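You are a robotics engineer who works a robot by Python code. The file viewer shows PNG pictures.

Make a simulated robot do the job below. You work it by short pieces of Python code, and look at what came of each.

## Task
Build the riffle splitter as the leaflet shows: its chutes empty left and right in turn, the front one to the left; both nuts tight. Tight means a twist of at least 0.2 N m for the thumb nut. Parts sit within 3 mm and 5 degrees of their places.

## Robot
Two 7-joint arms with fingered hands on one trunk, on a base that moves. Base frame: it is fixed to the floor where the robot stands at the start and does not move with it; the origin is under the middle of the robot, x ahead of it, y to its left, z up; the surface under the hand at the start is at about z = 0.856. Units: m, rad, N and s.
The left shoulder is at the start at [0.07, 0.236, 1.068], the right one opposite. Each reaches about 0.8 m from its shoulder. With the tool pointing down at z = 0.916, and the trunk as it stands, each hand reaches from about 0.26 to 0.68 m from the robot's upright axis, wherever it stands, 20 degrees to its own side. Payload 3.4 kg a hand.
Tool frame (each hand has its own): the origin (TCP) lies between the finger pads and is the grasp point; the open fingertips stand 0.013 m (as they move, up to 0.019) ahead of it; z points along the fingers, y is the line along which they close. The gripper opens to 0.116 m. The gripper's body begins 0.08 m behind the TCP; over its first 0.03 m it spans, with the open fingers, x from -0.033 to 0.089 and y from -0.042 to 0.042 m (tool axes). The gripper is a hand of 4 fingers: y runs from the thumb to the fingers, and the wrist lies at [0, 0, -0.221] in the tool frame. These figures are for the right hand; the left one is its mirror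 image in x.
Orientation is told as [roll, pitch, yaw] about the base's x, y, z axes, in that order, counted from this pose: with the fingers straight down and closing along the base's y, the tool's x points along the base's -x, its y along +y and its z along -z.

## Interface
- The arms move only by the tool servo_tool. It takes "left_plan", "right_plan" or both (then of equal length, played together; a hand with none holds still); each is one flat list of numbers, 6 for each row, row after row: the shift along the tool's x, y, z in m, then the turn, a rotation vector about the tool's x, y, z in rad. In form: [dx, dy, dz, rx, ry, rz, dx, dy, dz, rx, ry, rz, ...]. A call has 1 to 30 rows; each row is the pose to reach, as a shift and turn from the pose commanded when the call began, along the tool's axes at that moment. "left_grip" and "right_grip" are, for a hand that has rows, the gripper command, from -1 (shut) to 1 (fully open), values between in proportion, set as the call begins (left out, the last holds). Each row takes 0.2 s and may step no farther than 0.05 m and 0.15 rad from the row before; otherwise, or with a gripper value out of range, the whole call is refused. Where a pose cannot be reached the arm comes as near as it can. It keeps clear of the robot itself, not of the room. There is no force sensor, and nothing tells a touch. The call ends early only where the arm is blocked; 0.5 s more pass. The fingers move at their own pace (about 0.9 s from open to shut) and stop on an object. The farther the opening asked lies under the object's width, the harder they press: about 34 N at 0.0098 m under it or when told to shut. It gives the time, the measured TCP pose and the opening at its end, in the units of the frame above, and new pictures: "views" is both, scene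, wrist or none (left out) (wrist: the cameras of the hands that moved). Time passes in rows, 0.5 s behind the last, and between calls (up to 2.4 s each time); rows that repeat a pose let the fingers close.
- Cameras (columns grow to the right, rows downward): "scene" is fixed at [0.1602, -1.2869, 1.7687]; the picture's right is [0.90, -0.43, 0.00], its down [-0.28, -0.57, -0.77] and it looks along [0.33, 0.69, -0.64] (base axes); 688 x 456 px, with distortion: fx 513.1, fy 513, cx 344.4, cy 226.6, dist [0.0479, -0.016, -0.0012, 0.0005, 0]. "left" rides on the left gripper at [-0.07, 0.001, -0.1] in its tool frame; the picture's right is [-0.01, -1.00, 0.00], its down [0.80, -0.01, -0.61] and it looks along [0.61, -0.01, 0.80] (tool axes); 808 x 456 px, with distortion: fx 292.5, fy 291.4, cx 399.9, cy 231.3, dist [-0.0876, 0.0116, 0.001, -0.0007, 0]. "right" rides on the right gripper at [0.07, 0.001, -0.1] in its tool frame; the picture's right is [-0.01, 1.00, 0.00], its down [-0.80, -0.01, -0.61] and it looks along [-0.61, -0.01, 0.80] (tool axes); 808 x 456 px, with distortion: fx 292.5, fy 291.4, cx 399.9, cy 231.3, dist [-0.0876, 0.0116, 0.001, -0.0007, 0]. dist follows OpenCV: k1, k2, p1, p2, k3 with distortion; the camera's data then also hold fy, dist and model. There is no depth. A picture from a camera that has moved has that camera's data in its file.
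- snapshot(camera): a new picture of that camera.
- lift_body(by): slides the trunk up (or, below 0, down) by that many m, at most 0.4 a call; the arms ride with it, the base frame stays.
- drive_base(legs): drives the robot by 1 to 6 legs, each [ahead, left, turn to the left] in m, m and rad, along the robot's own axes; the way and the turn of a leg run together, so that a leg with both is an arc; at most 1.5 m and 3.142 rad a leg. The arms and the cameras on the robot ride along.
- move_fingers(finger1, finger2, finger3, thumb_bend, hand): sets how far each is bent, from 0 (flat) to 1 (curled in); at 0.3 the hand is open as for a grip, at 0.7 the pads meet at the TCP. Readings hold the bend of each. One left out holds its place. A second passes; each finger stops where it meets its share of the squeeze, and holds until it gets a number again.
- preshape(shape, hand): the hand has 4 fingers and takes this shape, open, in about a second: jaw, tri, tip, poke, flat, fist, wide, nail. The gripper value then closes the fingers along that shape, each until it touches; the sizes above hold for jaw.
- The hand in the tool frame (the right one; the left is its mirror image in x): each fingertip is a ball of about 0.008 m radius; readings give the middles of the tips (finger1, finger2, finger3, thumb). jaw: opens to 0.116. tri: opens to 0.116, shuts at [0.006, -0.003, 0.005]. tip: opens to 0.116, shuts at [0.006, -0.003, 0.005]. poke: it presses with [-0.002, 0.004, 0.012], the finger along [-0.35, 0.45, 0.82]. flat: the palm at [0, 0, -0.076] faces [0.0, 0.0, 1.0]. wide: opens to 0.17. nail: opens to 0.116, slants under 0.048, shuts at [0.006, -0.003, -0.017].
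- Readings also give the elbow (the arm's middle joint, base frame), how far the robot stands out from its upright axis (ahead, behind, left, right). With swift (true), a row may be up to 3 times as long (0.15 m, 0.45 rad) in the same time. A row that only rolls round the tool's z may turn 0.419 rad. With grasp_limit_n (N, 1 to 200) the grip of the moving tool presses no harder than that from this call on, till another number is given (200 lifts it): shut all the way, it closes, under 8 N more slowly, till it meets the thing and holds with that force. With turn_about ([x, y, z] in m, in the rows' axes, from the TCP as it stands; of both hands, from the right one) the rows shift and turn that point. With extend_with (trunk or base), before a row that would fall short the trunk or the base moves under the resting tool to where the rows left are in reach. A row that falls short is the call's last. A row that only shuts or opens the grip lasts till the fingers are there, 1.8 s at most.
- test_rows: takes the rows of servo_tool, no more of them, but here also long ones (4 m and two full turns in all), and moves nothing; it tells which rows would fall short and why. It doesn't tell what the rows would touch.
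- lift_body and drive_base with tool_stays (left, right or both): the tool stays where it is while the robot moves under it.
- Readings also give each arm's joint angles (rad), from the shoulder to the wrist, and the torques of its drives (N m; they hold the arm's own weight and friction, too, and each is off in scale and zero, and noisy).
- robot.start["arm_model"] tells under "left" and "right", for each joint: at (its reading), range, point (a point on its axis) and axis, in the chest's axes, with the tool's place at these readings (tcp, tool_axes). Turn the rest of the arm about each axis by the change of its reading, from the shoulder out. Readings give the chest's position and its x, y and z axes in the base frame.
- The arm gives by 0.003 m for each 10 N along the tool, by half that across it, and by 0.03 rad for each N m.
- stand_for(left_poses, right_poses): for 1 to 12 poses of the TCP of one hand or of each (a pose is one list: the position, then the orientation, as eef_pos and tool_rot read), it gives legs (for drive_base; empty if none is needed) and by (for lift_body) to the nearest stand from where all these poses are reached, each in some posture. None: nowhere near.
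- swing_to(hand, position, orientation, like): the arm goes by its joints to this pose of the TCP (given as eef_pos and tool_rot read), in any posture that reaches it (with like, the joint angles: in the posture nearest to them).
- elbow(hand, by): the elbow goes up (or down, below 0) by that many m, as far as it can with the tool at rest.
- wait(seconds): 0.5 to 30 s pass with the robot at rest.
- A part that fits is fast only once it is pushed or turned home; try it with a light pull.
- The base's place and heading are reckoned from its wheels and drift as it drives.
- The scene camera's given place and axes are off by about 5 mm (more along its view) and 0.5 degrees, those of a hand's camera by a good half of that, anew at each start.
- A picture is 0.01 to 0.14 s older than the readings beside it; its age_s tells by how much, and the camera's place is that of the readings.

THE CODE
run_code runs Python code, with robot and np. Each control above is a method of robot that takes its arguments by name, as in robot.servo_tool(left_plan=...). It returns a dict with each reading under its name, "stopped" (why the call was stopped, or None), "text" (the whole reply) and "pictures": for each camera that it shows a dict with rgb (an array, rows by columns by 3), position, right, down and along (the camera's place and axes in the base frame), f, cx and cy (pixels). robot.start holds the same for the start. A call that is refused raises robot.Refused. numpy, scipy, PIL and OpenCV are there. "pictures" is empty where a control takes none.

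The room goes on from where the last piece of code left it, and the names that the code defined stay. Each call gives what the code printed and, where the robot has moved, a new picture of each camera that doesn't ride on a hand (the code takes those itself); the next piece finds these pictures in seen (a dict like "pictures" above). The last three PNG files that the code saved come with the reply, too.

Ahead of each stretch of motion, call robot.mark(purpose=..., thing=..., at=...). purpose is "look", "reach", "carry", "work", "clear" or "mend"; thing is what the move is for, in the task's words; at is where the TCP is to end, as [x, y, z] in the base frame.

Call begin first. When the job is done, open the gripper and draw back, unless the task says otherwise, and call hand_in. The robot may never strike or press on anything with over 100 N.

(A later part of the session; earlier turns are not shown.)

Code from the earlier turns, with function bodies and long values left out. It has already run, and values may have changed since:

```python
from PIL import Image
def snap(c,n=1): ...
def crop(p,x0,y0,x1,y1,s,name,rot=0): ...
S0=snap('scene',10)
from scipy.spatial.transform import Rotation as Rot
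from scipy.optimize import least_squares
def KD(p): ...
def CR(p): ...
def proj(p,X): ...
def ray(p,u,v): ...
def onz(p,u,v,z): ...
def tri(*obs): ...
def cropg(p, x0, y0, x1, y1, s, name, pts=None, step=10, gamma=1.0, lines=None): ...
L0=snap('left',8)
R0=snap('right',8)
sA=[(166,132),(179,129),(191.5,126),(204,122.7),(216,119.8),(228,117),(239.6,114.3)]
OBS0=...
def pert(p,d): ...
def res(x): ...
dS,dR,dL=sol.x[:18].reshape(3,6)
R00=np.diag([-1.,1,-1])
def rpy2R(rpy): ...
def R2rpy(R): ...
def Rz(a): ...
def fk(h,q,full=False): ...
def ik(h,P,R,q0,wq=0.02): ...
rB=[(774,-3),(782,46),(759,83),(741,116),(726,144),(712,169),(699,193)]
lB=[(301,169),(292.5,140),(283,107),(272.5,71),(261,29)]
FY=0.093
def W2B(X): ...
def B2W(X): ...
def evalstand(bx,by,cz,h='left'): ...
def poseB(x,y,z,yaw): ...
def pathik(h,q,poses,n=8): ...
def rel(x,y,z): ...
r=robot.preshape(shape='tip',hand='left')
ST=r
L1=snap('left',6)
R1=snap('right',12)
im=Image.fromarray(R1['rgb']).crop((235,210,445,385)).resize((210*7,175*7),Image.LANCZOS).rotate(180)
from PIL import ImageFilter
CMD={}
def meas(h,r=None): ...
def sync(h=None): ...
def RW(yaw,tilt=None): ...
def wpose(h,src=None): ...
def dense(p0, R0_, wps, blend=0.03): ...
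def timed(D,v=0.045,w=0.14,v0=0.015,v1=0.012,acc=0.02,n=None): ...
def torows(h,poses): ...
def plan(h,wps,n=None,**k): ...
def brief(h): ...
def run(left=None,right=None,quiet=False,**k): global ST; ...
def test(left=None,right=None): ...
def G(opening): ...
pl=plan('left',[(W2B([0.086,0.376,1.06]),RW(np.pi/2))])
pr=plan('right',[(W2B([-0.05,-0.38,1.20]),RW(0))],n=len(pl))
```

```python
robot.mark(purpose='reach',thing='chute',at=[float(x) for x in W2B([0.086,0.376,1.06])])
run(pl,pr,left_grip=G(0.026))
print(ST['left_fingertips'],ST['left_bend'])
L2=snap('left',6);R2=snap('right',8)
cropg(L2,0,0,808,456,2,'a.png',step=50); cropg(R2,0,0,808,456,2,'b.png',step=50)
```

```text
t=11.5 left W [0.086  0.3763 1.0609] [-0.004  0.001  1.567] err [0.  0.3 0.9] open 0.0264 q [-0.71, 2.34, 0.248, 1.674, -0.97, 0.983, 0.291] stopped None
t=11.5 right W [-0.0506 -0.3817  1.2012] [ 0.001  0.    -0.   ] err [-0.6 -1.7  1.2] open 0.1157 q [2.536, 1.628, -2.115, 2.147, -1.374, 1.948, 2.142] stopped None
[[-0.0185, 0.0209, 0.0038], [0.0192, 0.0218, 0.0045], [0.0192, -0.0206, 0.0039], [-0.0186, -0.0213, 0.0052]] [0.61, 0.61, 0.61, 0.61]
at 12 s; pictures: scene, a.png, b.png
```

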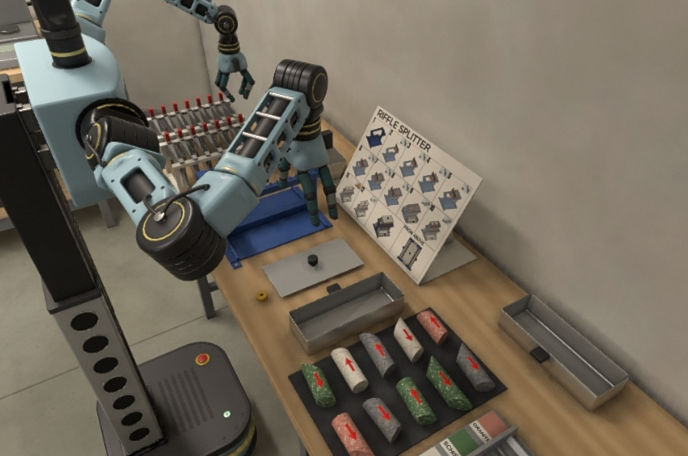

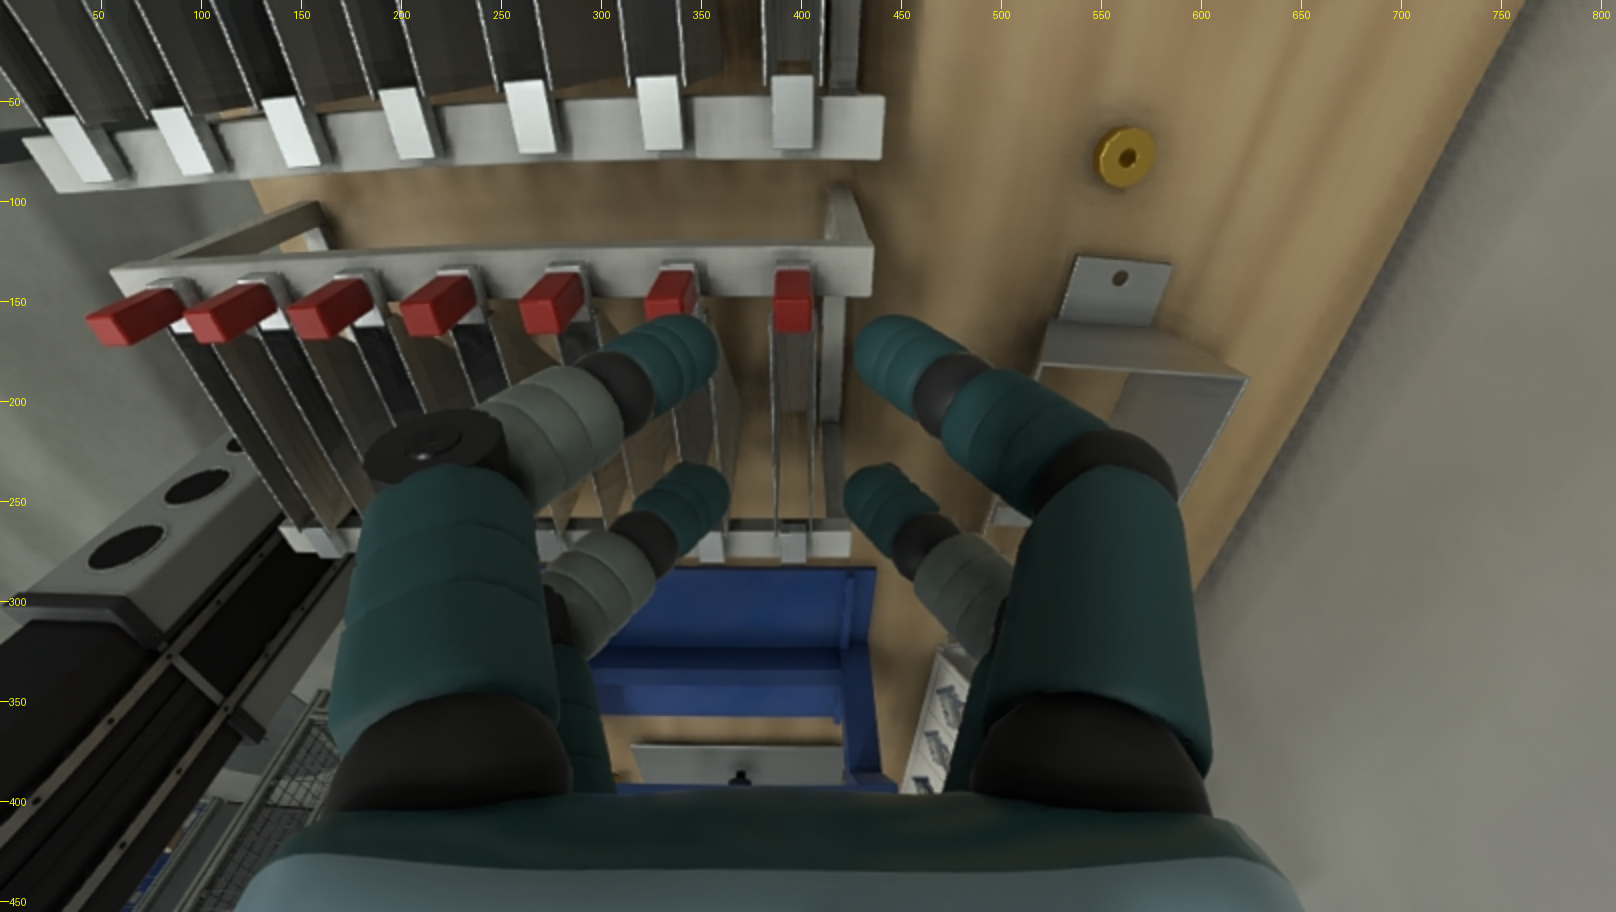

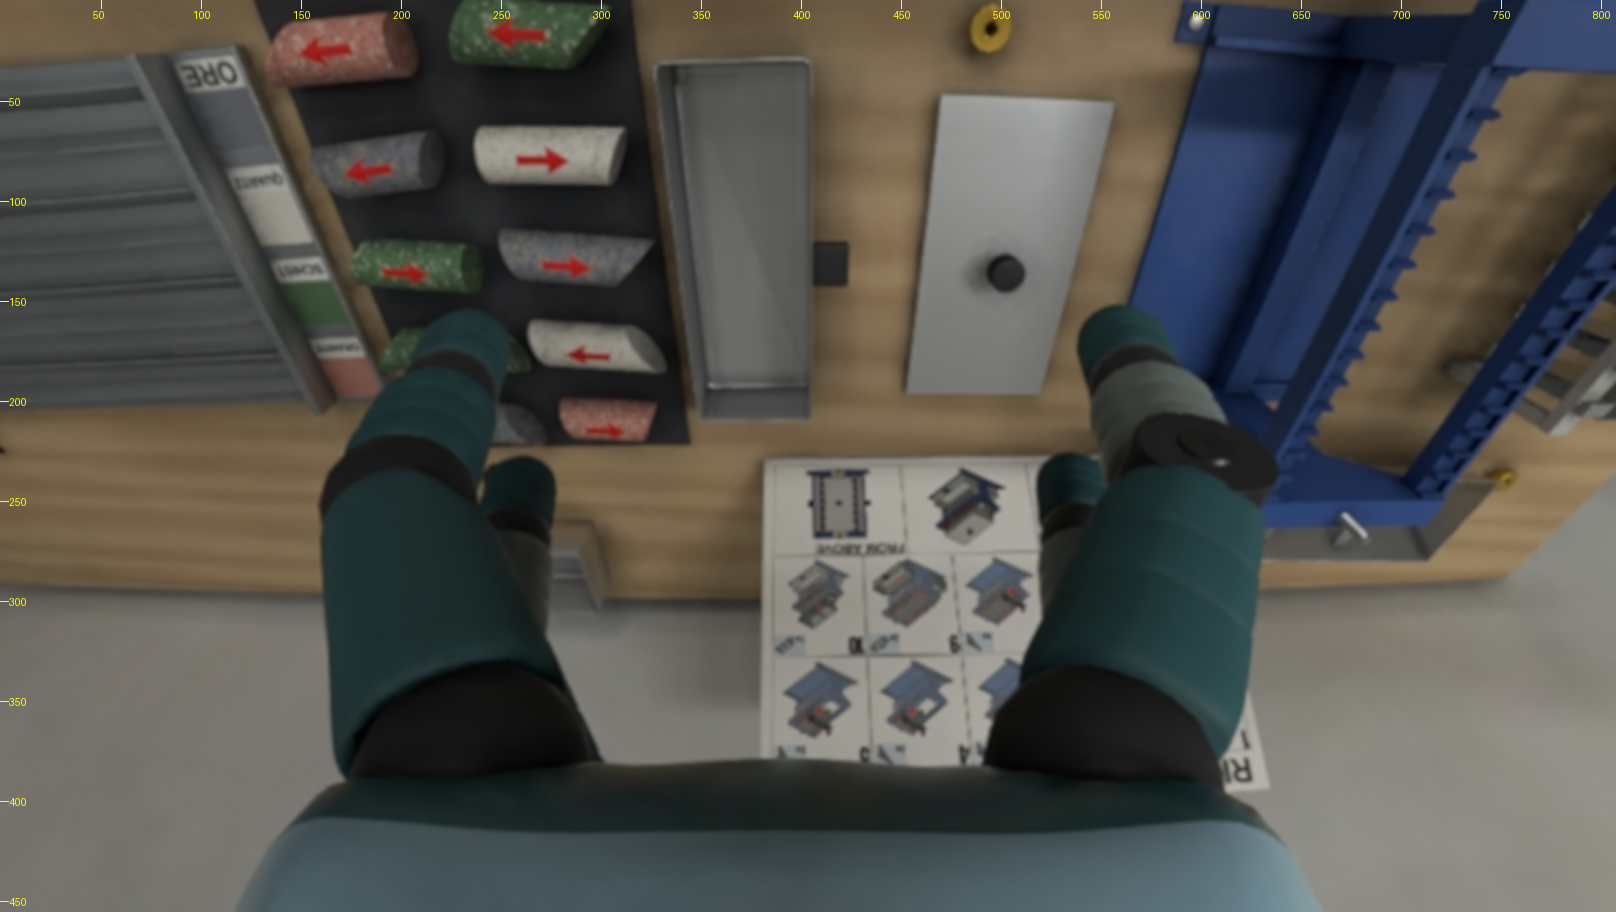

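```python
cropg(L2,300,20,480,290,5,'a.png',gamma=0.8)
cropg(L2,30,110,320,290,5,'b.png',gamma=0.8)
im=Image.fromarray(R2['rgb']).crop((378,225,528,385)).resize((150*8,160*8),Image.LANCZOS).rotate(180)
im.filter(ImageFilter.UnsharpMask(10,120,0)).save('c.png')
```

```text
at 12 s; pictures: a.png, b.png, c.png
```

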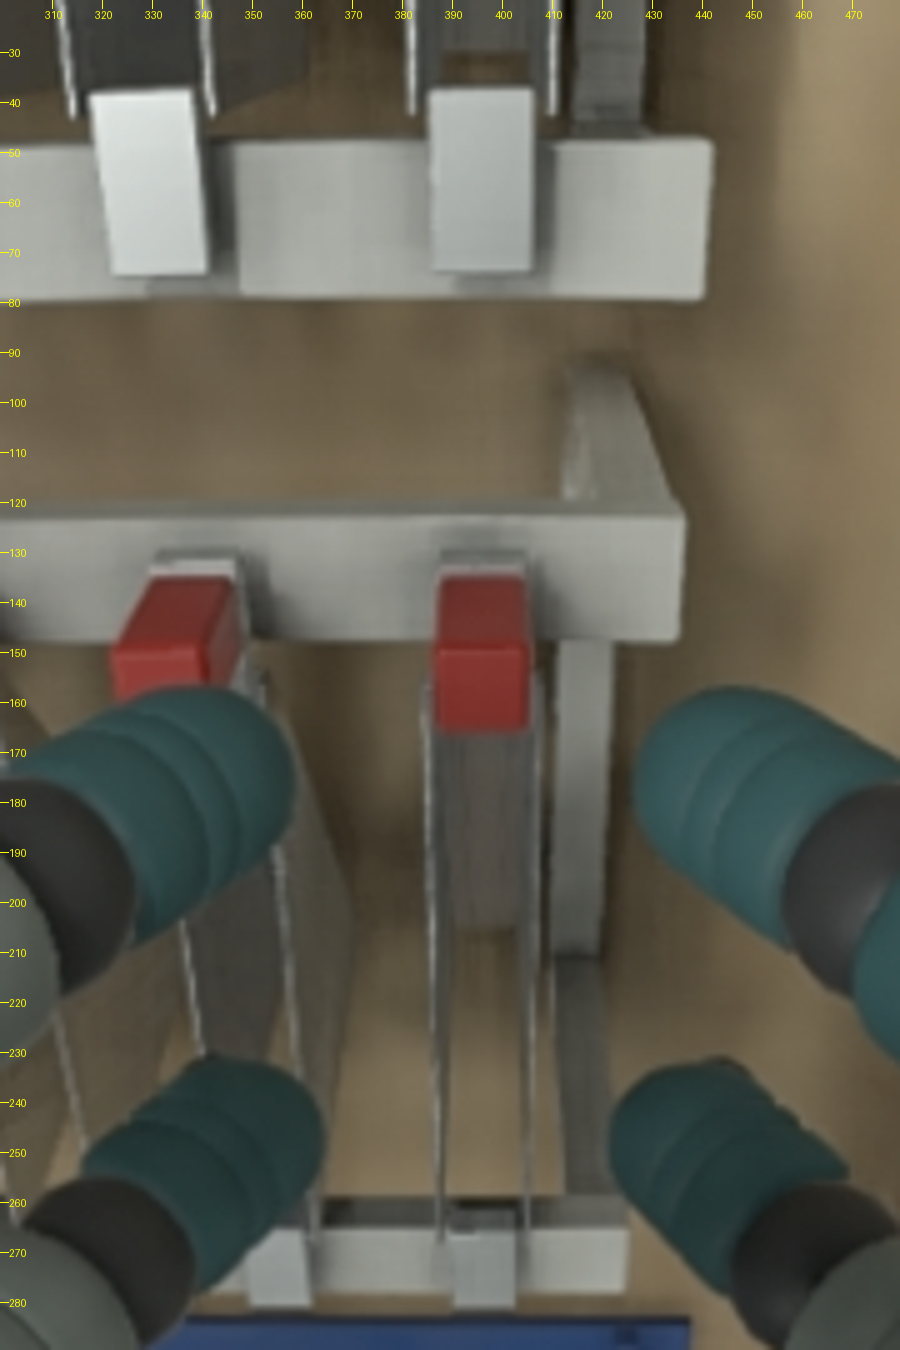

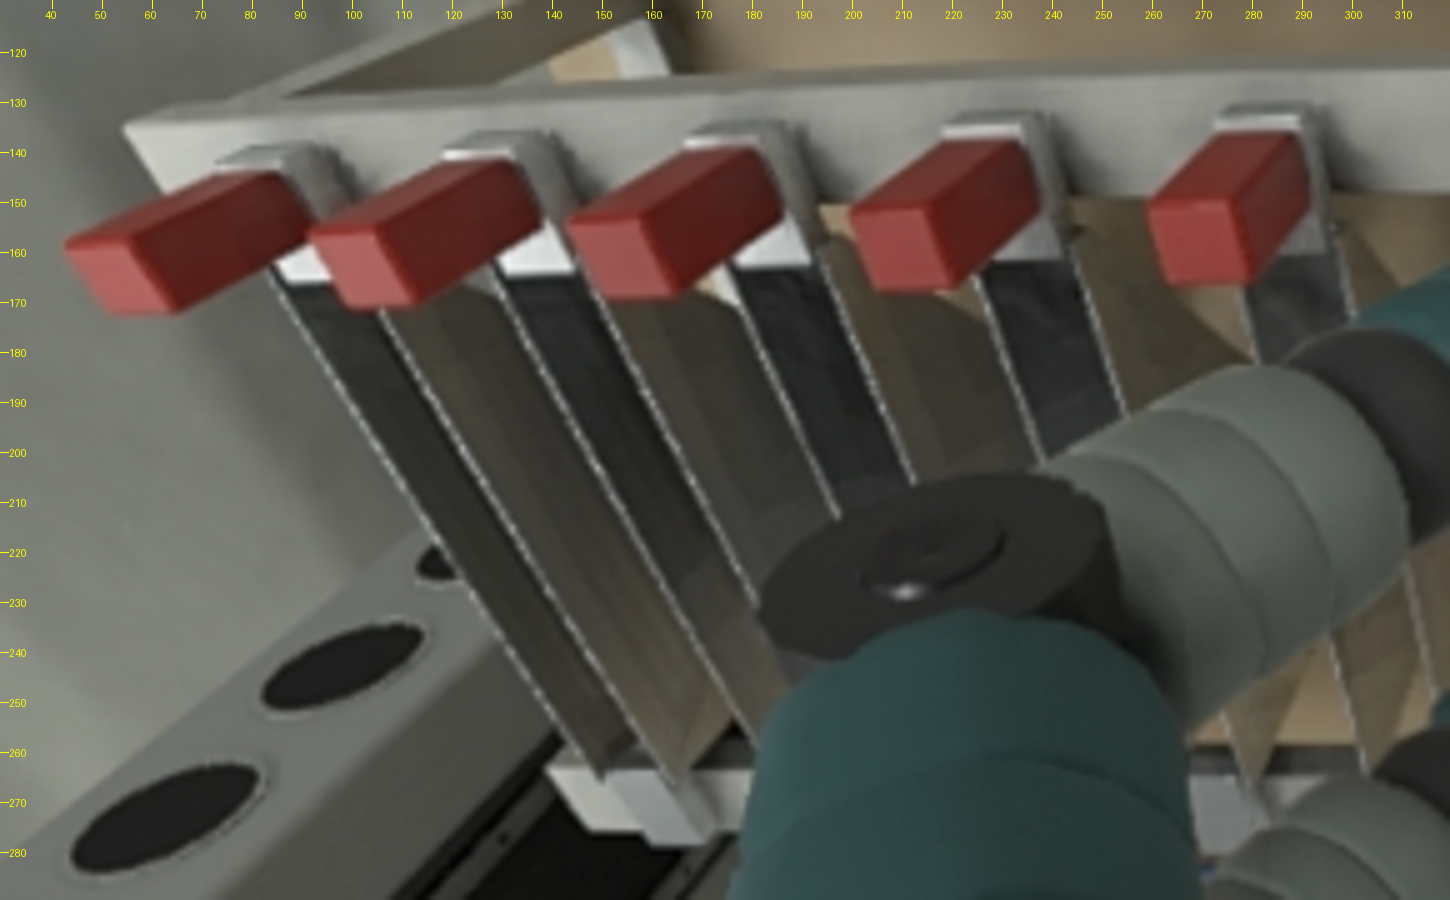

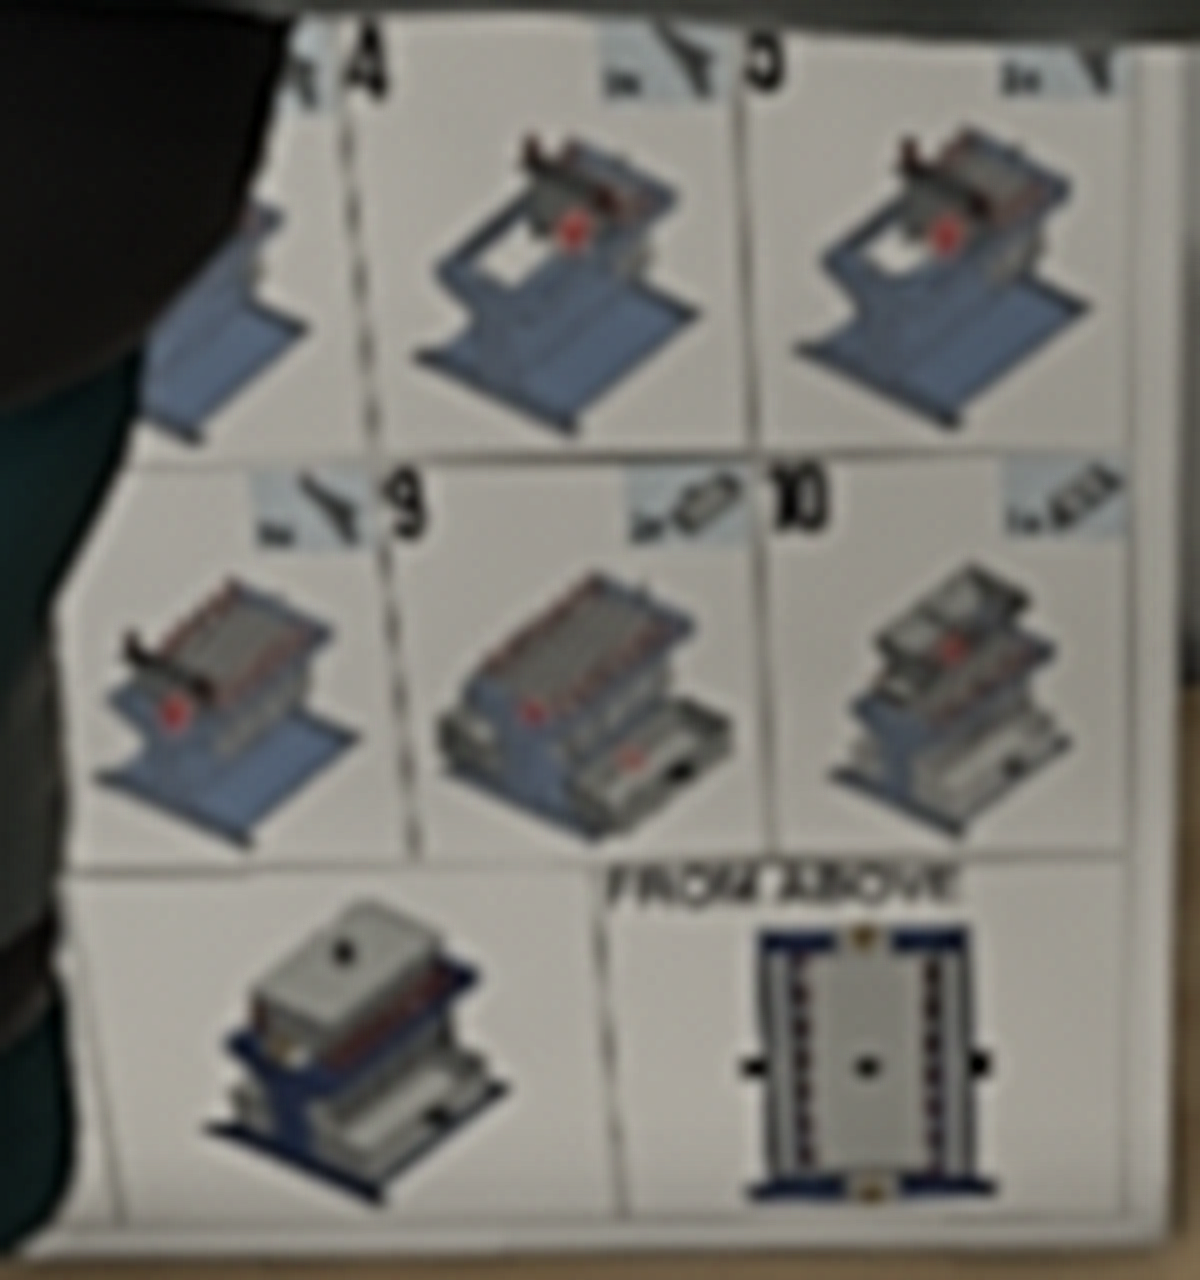

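```python
cropg(L1,85,0,420,185,4.5,'a.png',gamma=0.8)
cropg(L1,455,0,755,200,5,'b.png',gamma=0.7)
cropg(L2,500,50,640,200,6,'c.png',gamma=0.8)
```

```text
at 12 s; pictures: a.png, b.png, c.png
```

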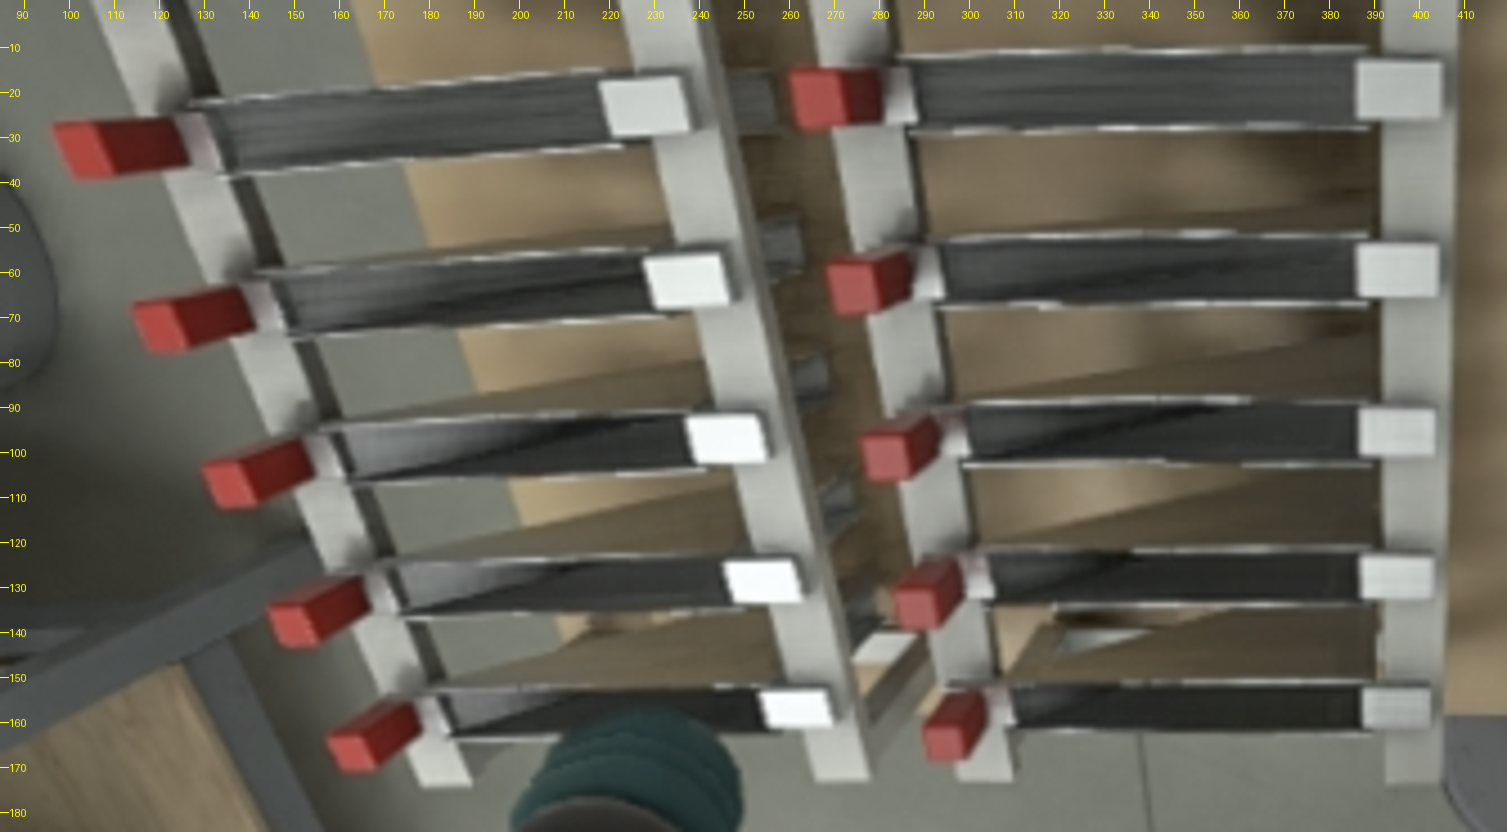

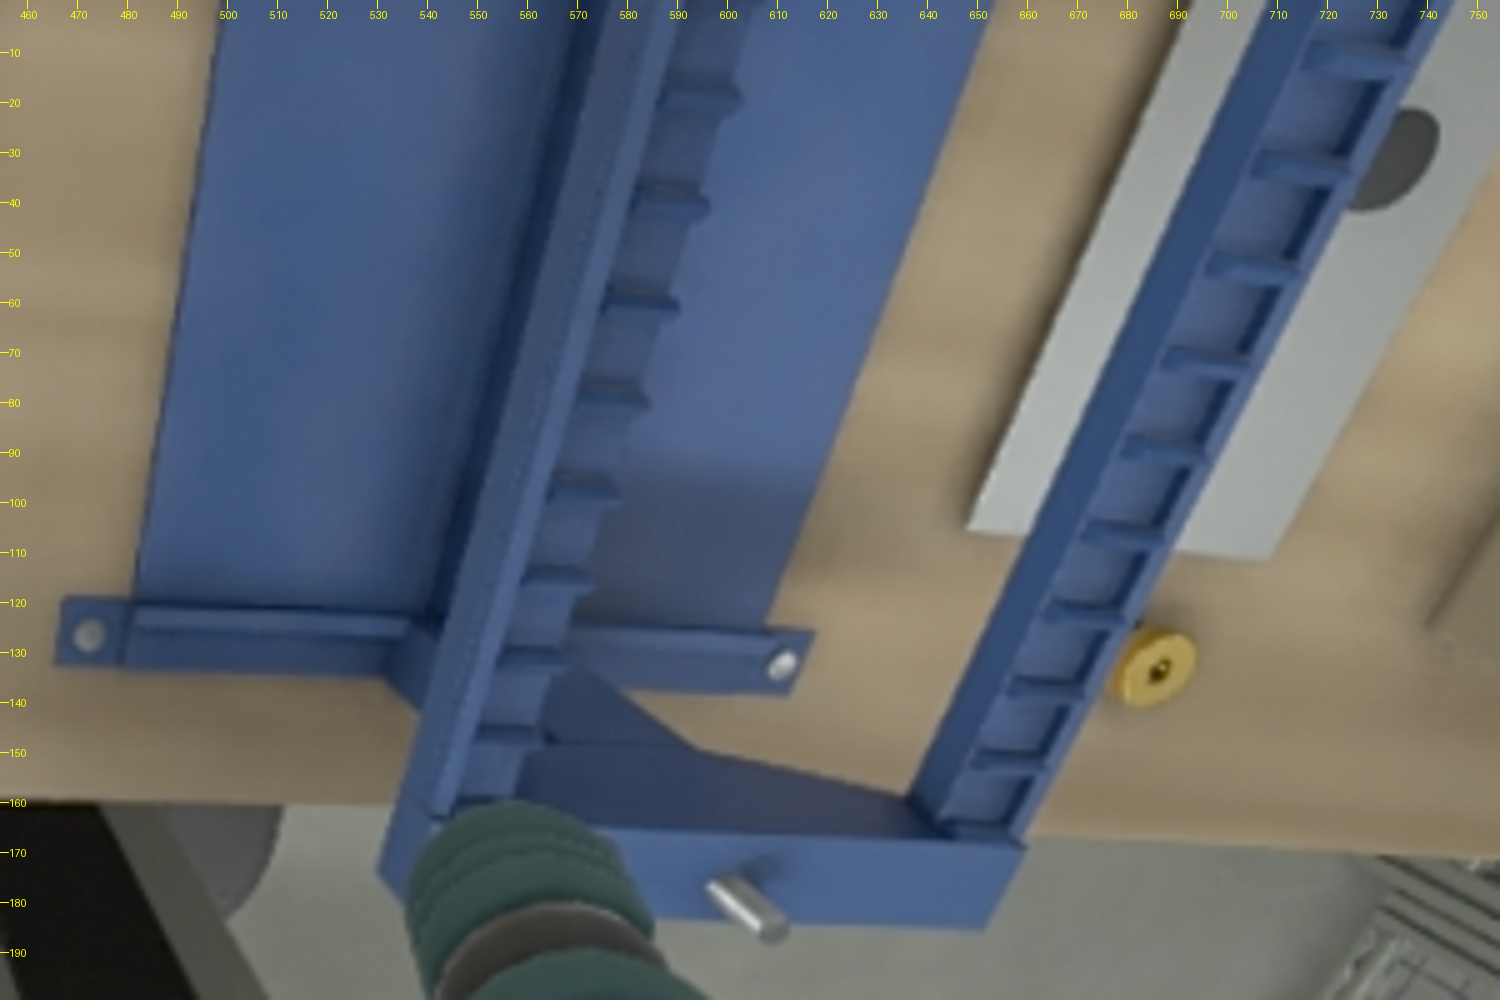

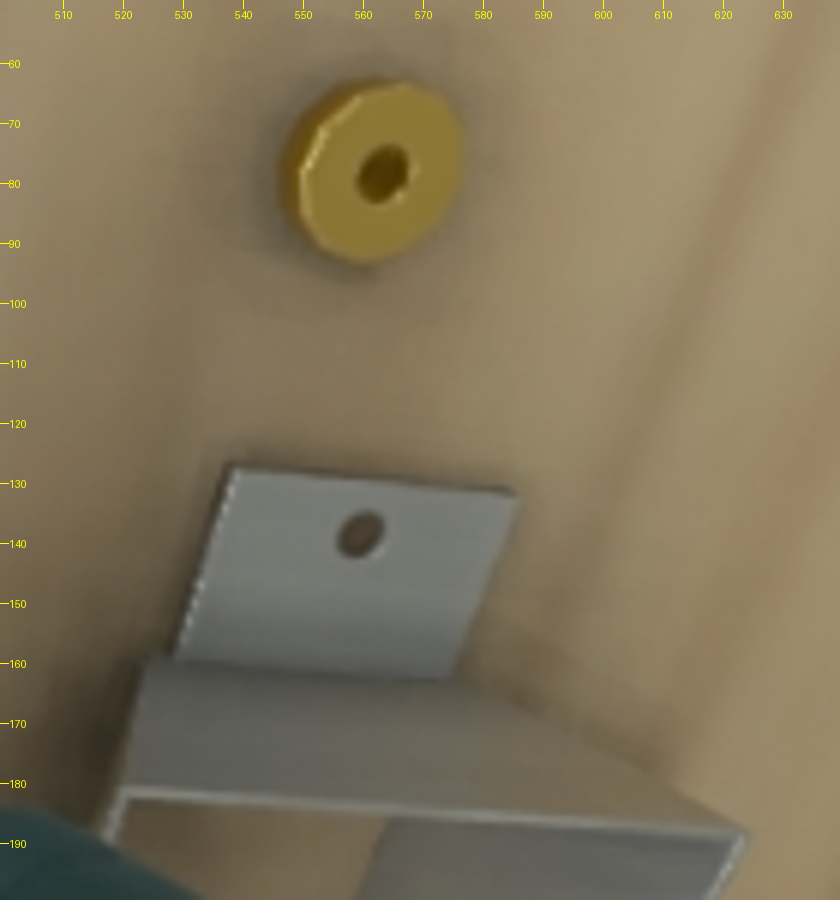

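```python
VIEWS={'S0':(S0,'S',0),'R0':(R0,'R',0),'L0':(L0,'L',0),'L1':(L1,'L',1),'R1':(R1,'R',1),'L2':(L2,'L',1),'R2':(R2,'R',1)}
OBS={n:[(c+'0',u,v) for c,u,v in o] for n,o in OBS0.items()}
def add(view,**k):
    for n,(u,v) in k.items(): OBS.setdefault(n,[]).append((view,u,v))
add('L1',A0=(294.5,164.5),A1=(288,134.7),A2=(281.3,101),A3=(274,63),A4=(266.3,21.3),boltL=(472.2,126.5),earL=(465,132.5),NR=(651.3,185.5),NRin=(659.7,168.5),studN=(609.3,185.5),nut1=(686.3,133.5),lidNL=(647.5,105.5),lidNR=(708.5,111.5),boltR=(611,132.3),rackA_NR=(404.8,174),
    B0=(162.8,167.3),B1=(149.2,139),B2=(134.5,107.3),B3=(119.7,72),B4=(103,32.8),
    lA0=(395,156.7),lA1=(395,127.5),lA2=(395,95.3),lA3=(395.2,59.2),lA4=(395.3,19.3),
    lB0=(261.3,156.8),lB1=(254,128.5),lB2=(246,96.6),lB3=(237.3,61.5),lB4=(227.8,22.8))
add('L0',B0=lB[0],B1=lB[1],B2=lB[2],B3=lB[3],B4=lB[4],lB0=(400.3,152.2),lB1=(397.8,123.2),lB2=(394.8,90.3),lB3=(391.7,53.5),lB4=(388,13.3))
add('R0',B1=rB[1],B2=rB[2],B3=rB[3],B4=rB[4],B5=rB[5],B6=rB[6],NRin=(199.5,81.5),lA0=(510,16),lA1=(507.3,55.5),lA2=(504.5,90.7),lA3=(501.7,122.3),lA4=(499,151),lA5=(496.7,177),lA6=(494,200),
   lB0=(668.5,9.5),lB1=(657.7,48),lB2=(647,82.5),lB3=(636.7,113.7),lB4=(627.5,142),lB5=(618.7,167.7))
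add('S0',A6=sA[6],B6=(219.7,92.7),boltR=(235.3,264.2),nut2=(283.5,133.6))
add('R1',A1=(778,53.3),A2=(755.3,89),A3=(736,120.7),A4=(718.5,149),A5=(702.8,174.3),A6=(688.5,197.3),B6=(784.3,199.3),FL=(495.3,246),FR=(386.3,246.5),studF=(443.2,251),baseFR=(372,188),boltR=(351,3),nut1=(251.2,17.2),lidNR=(243,49),lidNL=(323.3,45),
   lA1=(662.5,43),lA2=(648.7,78.2),lA3=(636,109.7),lA4=(624.5,138.3),lA5=(613,164.7),lB1=(793.5,53.5),lB2=(770.5,87.5),lB3=(751,117.2),lB4=(734,144),lB5=(719,168),lB6=(704.8,190))
add('L2',A0=(53.7,165),A1=(102.3,163.2),A2=(153.5,160.7),A3=(210.5,159),A4=(270.3,157.8),A6=(395.7,157.2),lB6=(395.7,55.3),lB5=(329.5,56),lA6=(396,273.5),nut2=(563.3,78.3),hFL=(624.3,188),hNL=(519.7,181.2))
add('R2',nut1=(494.7,14),lidNR=(469.7,47),lidNL=(556.5,50.5),p1NL=(404,29.5),p1NR=(327,32),p1FR=(349.5,209),boltR=(597.5,11),nut2=(752,238.5),studF=(680,267))
def shift_epoch(p,e):
    q=dict(p); Rr=Rz(e[2]); c=np.array([0.3,-0.2,0])
    q['position']=Rr@(p['position']-c)+c+[e[0],e[1],0]
    for k in('right','down','along'): q[k]=Rr@p[k]
    return q
def fproj(p,X):
    Xc=(np.atleast_2d(X)-p['position'])@np.array([p['right'],p['down'],p['along']]).T
    x=Xc[:,0]/Xc[:,2];y=Xc[:,1]/Xc[:,2];k1,k2,p1,p2,_=p['dist'];r2=x*x+y*y;f=1+k1*r2+k2*r2*r2
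    return np.c_[p['f']*(x*f+2*p1*x*y+p2*(r2+2*x*x))+p['cx'],p['fy']*(y*f+p1*(r2+2*y*y)+2*p2*x*y)+p['cy']]
def BA(verbose=True):
    global dS,dR,dL,CAM,PT
    vn=list(VIEWS); names=[n for n in OBS if len(OBS[n])>1]
    X0=np.array([tri(*[(VIEWS[c][0],u,v) for c,u,v in OBS[n]])[0] for n in names])
    byv={v:[(i,u,w) for i,n in enumerate(names) for c,u,w in OBS[n] if c==v] for v in vn}
    nv=len(vn)
    def cams(x):
        out={}
        for j,v in enumerate(vn):
            p,c,e=VIEWS[v]; d=x[6*'SRL'.index(c):][:6]+x[21+6*j:][:6]
            q=pert(p,d)
            out[v]=shift_epoch(q,x[18:21]) if e==0 else q
        return out
    def res(x):
        cs=cams(x); X=x[21+6*nv:].reshape(-1,3); r=[]
        for v in vn:
            o=np.array(byv[v]); r.append(((fproj(cs[v],X[o[:,0].astype(int)])-o[:,1:])/0.4).ravel())
        r.append([(X[names.index(n),2]-z)/0.002 for n,z in(('p2bNL',.856),('matNL',.858),('matFR',.858),('baseFR',.858),('earL',.857))])
        r.append(x[:6]/np.array([.004,.004,.008,.007,.007,.007]))
        r.append(x[6:12]/np.array([.002,.002,.004,.004,.004,.004]));r.append(x[12:18]/np.array([.002,.002,.004,.004,.004,.004]))
        r.append(x[18:21]/0.01); r.append((x[21:21+6*nv].reshape(-1,6)/np.array([.0005]*3+[.0012]*3)).ravel())
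        return np.concatenate(r)
    sol=least_squares(res,np.r_[np.zeros(21+6*nv),X0.ravel()],loss='soft_l1')
    dS,dR,dL=sol.x[:18].reshape(3,6); CAM=cams(sol.x); PT=dict(zip(names,sol.x[21+6*nv:].reshape(-1,3)))
    print(sol.x[:18].reshape(3,6),'epoch',sol.x[18:21],np.sqrt(np.mean(sol.fun**2)))
    if verbose:
        for n in names:
            e=[(c,np.abs(fproj(CAM[c],PT[n])[0]-[u,v]).max()) for c,u,v in OBS[n]]
            print(n,B2W(PT[n]),[(c,round(float(a),1)) for c,a in e if a>0.9])
BA()
```

```text
[[-0.0011 -0.0074  0.0059  0.0048  0.0096  0.0047]
 [ 0.0015  0.0048 -0.0041  0.0003 -0.0018  0.0007]
 [ 0.0019  0.0001 -0.0026  0.0015 -0.0012  0.0018]] epoch [-0.0014 -0.0018  0.0002] 0.697896856890008
NL [-0.1503  0.0777  1.0275] [('L0', 1.0)]
NR [-0.1496 -0.0785  1.0276] []
FL [0.1501 0.0776 1.027 ] []
FR [ 0.1503 -0.0774  1.0268] []
NLin [-0.1265  0.0772  1.027 ] []
boltL [-0.1398  0.1212  0.8574] []
earL [-0.1507  0.131   0.8546] []
studN [-0.1404 -0.0006  1.0502] []
studF [0.1412 0.0004 1.0467] []
baseFR [ 0.1496 -0.1099  0.8575] []
nut1 [-0.1281 -0.2599  0.8685] []
lidNR [-0.0889 -0.2859  0.862 ] []
lidNL [-0.0888 -0.1662  0.8618] []
p1NL [-0.11   -0.3738  0.9089] []
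p1NR [-0.1092 -0.4629  0.9091] []
p1FR [ 0.1375 -0.4614  0.9088] []
p2NL [ 0.298  -0.6007  0.9066] [('R0', 0.9)]
p2NR [ 0.2979 -0.8461  0.9073] []
p2FL [ 0.3879 -0.6019  0.9072] []
p2FR [ 0.3863 -0.8487  0.9083] []
p2bNL [ 0.2969 -0.6028  0.856 ] []
matNL [-0.1674 -0.4849  0.857 ] []
matFR [ 0.1983 -0.7344  0.8583] []
hFR [0.3105 0.0853 0.9101] []
hFL [0.3216 0.3102 0.91  ] []
hNL [0.2069 0.3148 0.9101] [('S0', 1.1)]
hhole [0.2494 0.0586 0.8589] []
rackA_NR [-0.1731  0.2343  0.9689] [('S0', 1.4)]
A0 [-0.1468  0.374   0.9969] []
A1 [-0.1082  0.3741  0.9968] []
A2 [-0.0699  0.3743  0.9963] []
A3 [-0.0308  0.3743  0.9959] []
A4 [0.0079 0.3741 0.9954] []
A5 [0.0473 0.3764 0.9931] []
NRin [-0.1267 -0.0793  1.0265] []
boltR [-0.1388 -0.1222  0.8591] [('S0', 0.9)]
B0 [-0.1488  0.5537  0.9958] []
B1 [-0.1092  0.5523  0.9994] [('R0', 1.1)]
B2 [-0.0703  0.5529  0.9977] []
B3 [-0.0314  0.5526  0.9972] [('L0', 0.9)]
B4 [0.0074 0.5534 0.9958] []
lA0 [-0.1469  0.2469  0.9709] []
lA1 [-0.1079  0.247   0.9709] []
lA2 [-0.0692  0.2472  0.9705] []
lA3 [-0.0305  0.2472  0.97  ] []
lA4 [0.0082 0.2473 0.9703] []
lB0 [-0.1472  0.4262  0.9707] []
lB1 [-0.1085  0.4262  0.9713] []
lB2 [-0.0697  0.4263  0.971 ] []
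lB3 [-0.0308  0.4263  0.9705] []
lB4 [0.0079 0.4264 0.9703] []
B6 [0.0846 0.553  0.9952] []
lA5 [0.0475 0.2471 0.97  ] []
lA6 [0.0859 0.2468 0.9694] []
lB5 [0.0467 0.4273 0.9697] []
A6 [0.0857 0.3741 0.9949] []
nut2 [0.244  0.4036 0.8659] [('R2', 1.4)]
lB6 [0.0855 0.4275 0.9692] []
at 12 s; pictures: none, as the robot has not moved
```

```python
def bp(v,pts,z):
    p=CAM[v] if isinstance(v,str) else v
    return np.array([B2W(onz(p,u,w,z)) for u,w in pts])
print('lugB6',bp('L2',[(385.5,37),(406.3,37),(405.8,73.5),(386,73.5)],.9695))
print('walls',bp('L2',[(380.8,42.5),(411,42.5),(384,157),(408,157),(386.8,267.5),(405.7,267.5)],.9695))
print('tab',bp('L2',[(386.3,148.5),(405.5,148.5),(405,166),(386.5,166)],.995))
print('tab lug',bp('L2',[(387.5,132.3),(404.7,132.3),(387.5,135),(390,281),(402.3,281),(390,266),(130,164.3),(144,164.3)],.9695))
print('rail B',bp('L2',[(442,47.5),(440.3,79.3),(436.5,122.5),(435.2,147.5),(425,265),(424.3,278)],.965))
print('floor end',tri((CAM['L2'],396,204.7),(CAM['R1'],583,141+22)), B2W(tri((CAM['L1'],256,22),(CAM['R1'],686,122))[0]))
for a,b in [((617.5,36.5),(619.5,30))]: pass
# divider ridges in R1, right and left rails
vr=[11.5,33,53.8,73.5,92,110,127]
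print('ridges R',bp('R1',[(391,v) for v in vr],1.0265)[:,0],'L',bp('R1',[(533,14.5),(529,35),(524.5,55.5),(520.5,75.3),(517,93.7),(513,111.3)],1.0265)[:,0])
print('R rail y',bp('R1',[(376.3,30),(380.8,30),(381.5,30),(399.5,30)],1.0265)[:,1])
print('L rail y',bp('R1',[(543.5,30),(539,30),(537,30),(519.5,30),(516,30)],1.0265)[:,1])
print('L1 ridge tips L',bp('L1',[(603,19.5),(596.5,40.7),(590.3,60.5),(584.3,80.3),(578.7,98.7),(573.3,116.3),(568,132.5),(563,148)],1.0265))
print('L0 ridge tips L',bp('L0',[(778.7,8.7),(766.3,31.5),(755,52.5),(745,71.5),(736,89),(727.7,106),(720,122)],1.0265))
print([B2W(tri((CAM['L1'],*a),(CAM['L0'],*b))[0]) for a,b in zip([(596.5,40.7),(590.3,60.5),(584.3,80.3),(578.7,98.7),(573.3,116.3),(568,132.5),(563,148)],[(778.7,8.7),(766.3,31.5),(755,52.5),(745,71.5),(736,89),(727.7,106),(720,122)])])
print('L1 R rail',bp('L1',[(728,11),(716,32.7),(706,53),(696.5,71.5),(688,89),(679.5,106),(672,122),(664,137),(657,151.5)],1.0265)[:,0])
```

```text
lugB6 [[0.0797 0.4371 0.9695]
 [0.0915 0.4372 0.9695]
 [0.0916 0.4176 0.9695]
 [0.0796 0.4175 0.9695]]
walls [[0.0769 0.4343 0.9695]
 [0.0943 0.4344 0.9695]
 [0.0773 0.3633 0.9695]
 [0.0942 0.3634 0.9695]
 [0.0773 0.2548 0.9695]
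 [0.0948 0.2549 0.9695]]
tab [[0.0801 0.3796 0.995 ]
 [0.0916 0.3797 0.995 ]
 [0.0915 0.3682 0.995 ]
 [0.08   0.3682 0.995 ]]
tab lug [[ 0.08    0.381   0.9695]
 [ 0.0915  0.3811  0.9695]
 [ 0.08    0.3792  0.9695]
 [ 0.08    0.2366  0.9695]
 [ 0.0919  0.2366  0.9695]
 [ 0.0803  0.2568  0.9695]
 [-0.1166  0.3605  0.9695]
 [-0.1047  0.3601  0.9695]]
rail B [[0.1129 0.4318 0.965 ]
 [0.1133 0.4139 0.965 ]
 [0.1129 0.3867 0.965 ]
 [0.1134 0.3689 0.965 ]
 [0.1131 0.2539 0.965 ]
 [0.1135 0.2362 0.965 ]]
floor end (array([0.4984, 0.0986, 0.8769]), [array([0.8, 0.3]), array([ 0.3, -0.5])]) [0.0082 0.4381 0.8655]
ridges R [-0.1246 -0.1074 -0.0898 -0.0722 -0.0547 -0.0367 -0.0187] L [-0.1248 -0.1079 -0.0902 -0.0722 -0.0544 -0.0365]
R rail y [-0.0782 -0.0741 -0.0734 -0.0569]
L rail y [0.0772 0.0729 0.0709 0.0543 0.051 ]
L1 ridge tips L [[ 0.0183  0.0576  1.0265]
 [ 0.0007  0.0577  1.0265]
 [-0.0167  0.0578  1.0265]
 [-0.0351  0.0576  1.0265]
 [-0.0532  0.0574  1.0265]
 [-0.0715  0.057   1.0265]
 [-0.0893  0.0569  1.0265]
 [-0.1073  0.0567  1.0265]]
L0 ridge tips L [[ 0.0002  0.057   1.0265]
 [-0.0177  0.0565  1.0265]
 [-0.0358  0.0565  1.0265]
 [-0.0536  0.0567  1.0265]
 [-0.0711  0.0569  1.0265]
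 [-0.0892  0.0566  1.0265]
 [-0.1073  0.0562  1.0265]]
[array([0.0004, 0.0585, 1.0278]), array([-0.0171,  0.0591,  1.0287]), array([-0.0352,  0.0586,  1.0283]), array([-0.0532,  0.0579,  1.0275]), array([-0.0712,  0.0573,  1.0269]), array([-0.0891,  0.0573,  1.0271]), array([-0.1069,  0.0573,  1.0275])]
L1 R rail [ 0.0367  0.0188  0.0009 -0.0166 -0.0341 -0.0521 -0.0698 -0.0875 -0.1053]
at 12 s; pictures: none, as the robot has not moved
```

```python
PP=np.array([-0.019,0,0.0045])
def tcp(pW,R,off=PP): return W2B(pW)-R@off
def fl(x): return [float(a) for a in x]
R=RW(0); tgt=tcp([0.0857,0.374,1.012],R)
robot.mark(purpose='reach',thing='chute',at=fl(tgt))
run(plan('left',[(tgt,R)]))
L3=snap('left',4); L3c=pert(L3,dL)
cropg(L3c,0,0,808,456,2,'a.png',step=50)
cropg(L3c,330,60,700,260,4,'b.png',gamma=0.8,pts=[PT['A6'],PT['A5'],PT['lA6'],PT['lA5'],PT['lA4']])
```

```text
t=14.7 left W [0.0653 0.3725 1.0181] [ 0.002 -0.004 -0.006] err [-1.4 -1.5  1.6] open 0.0264 q [-0.834, 2.173, 0.374, 1.751, -1.223, 0.986, -1.145] stopped None
at 15 s; pictures: scene, a.png, b.png
```

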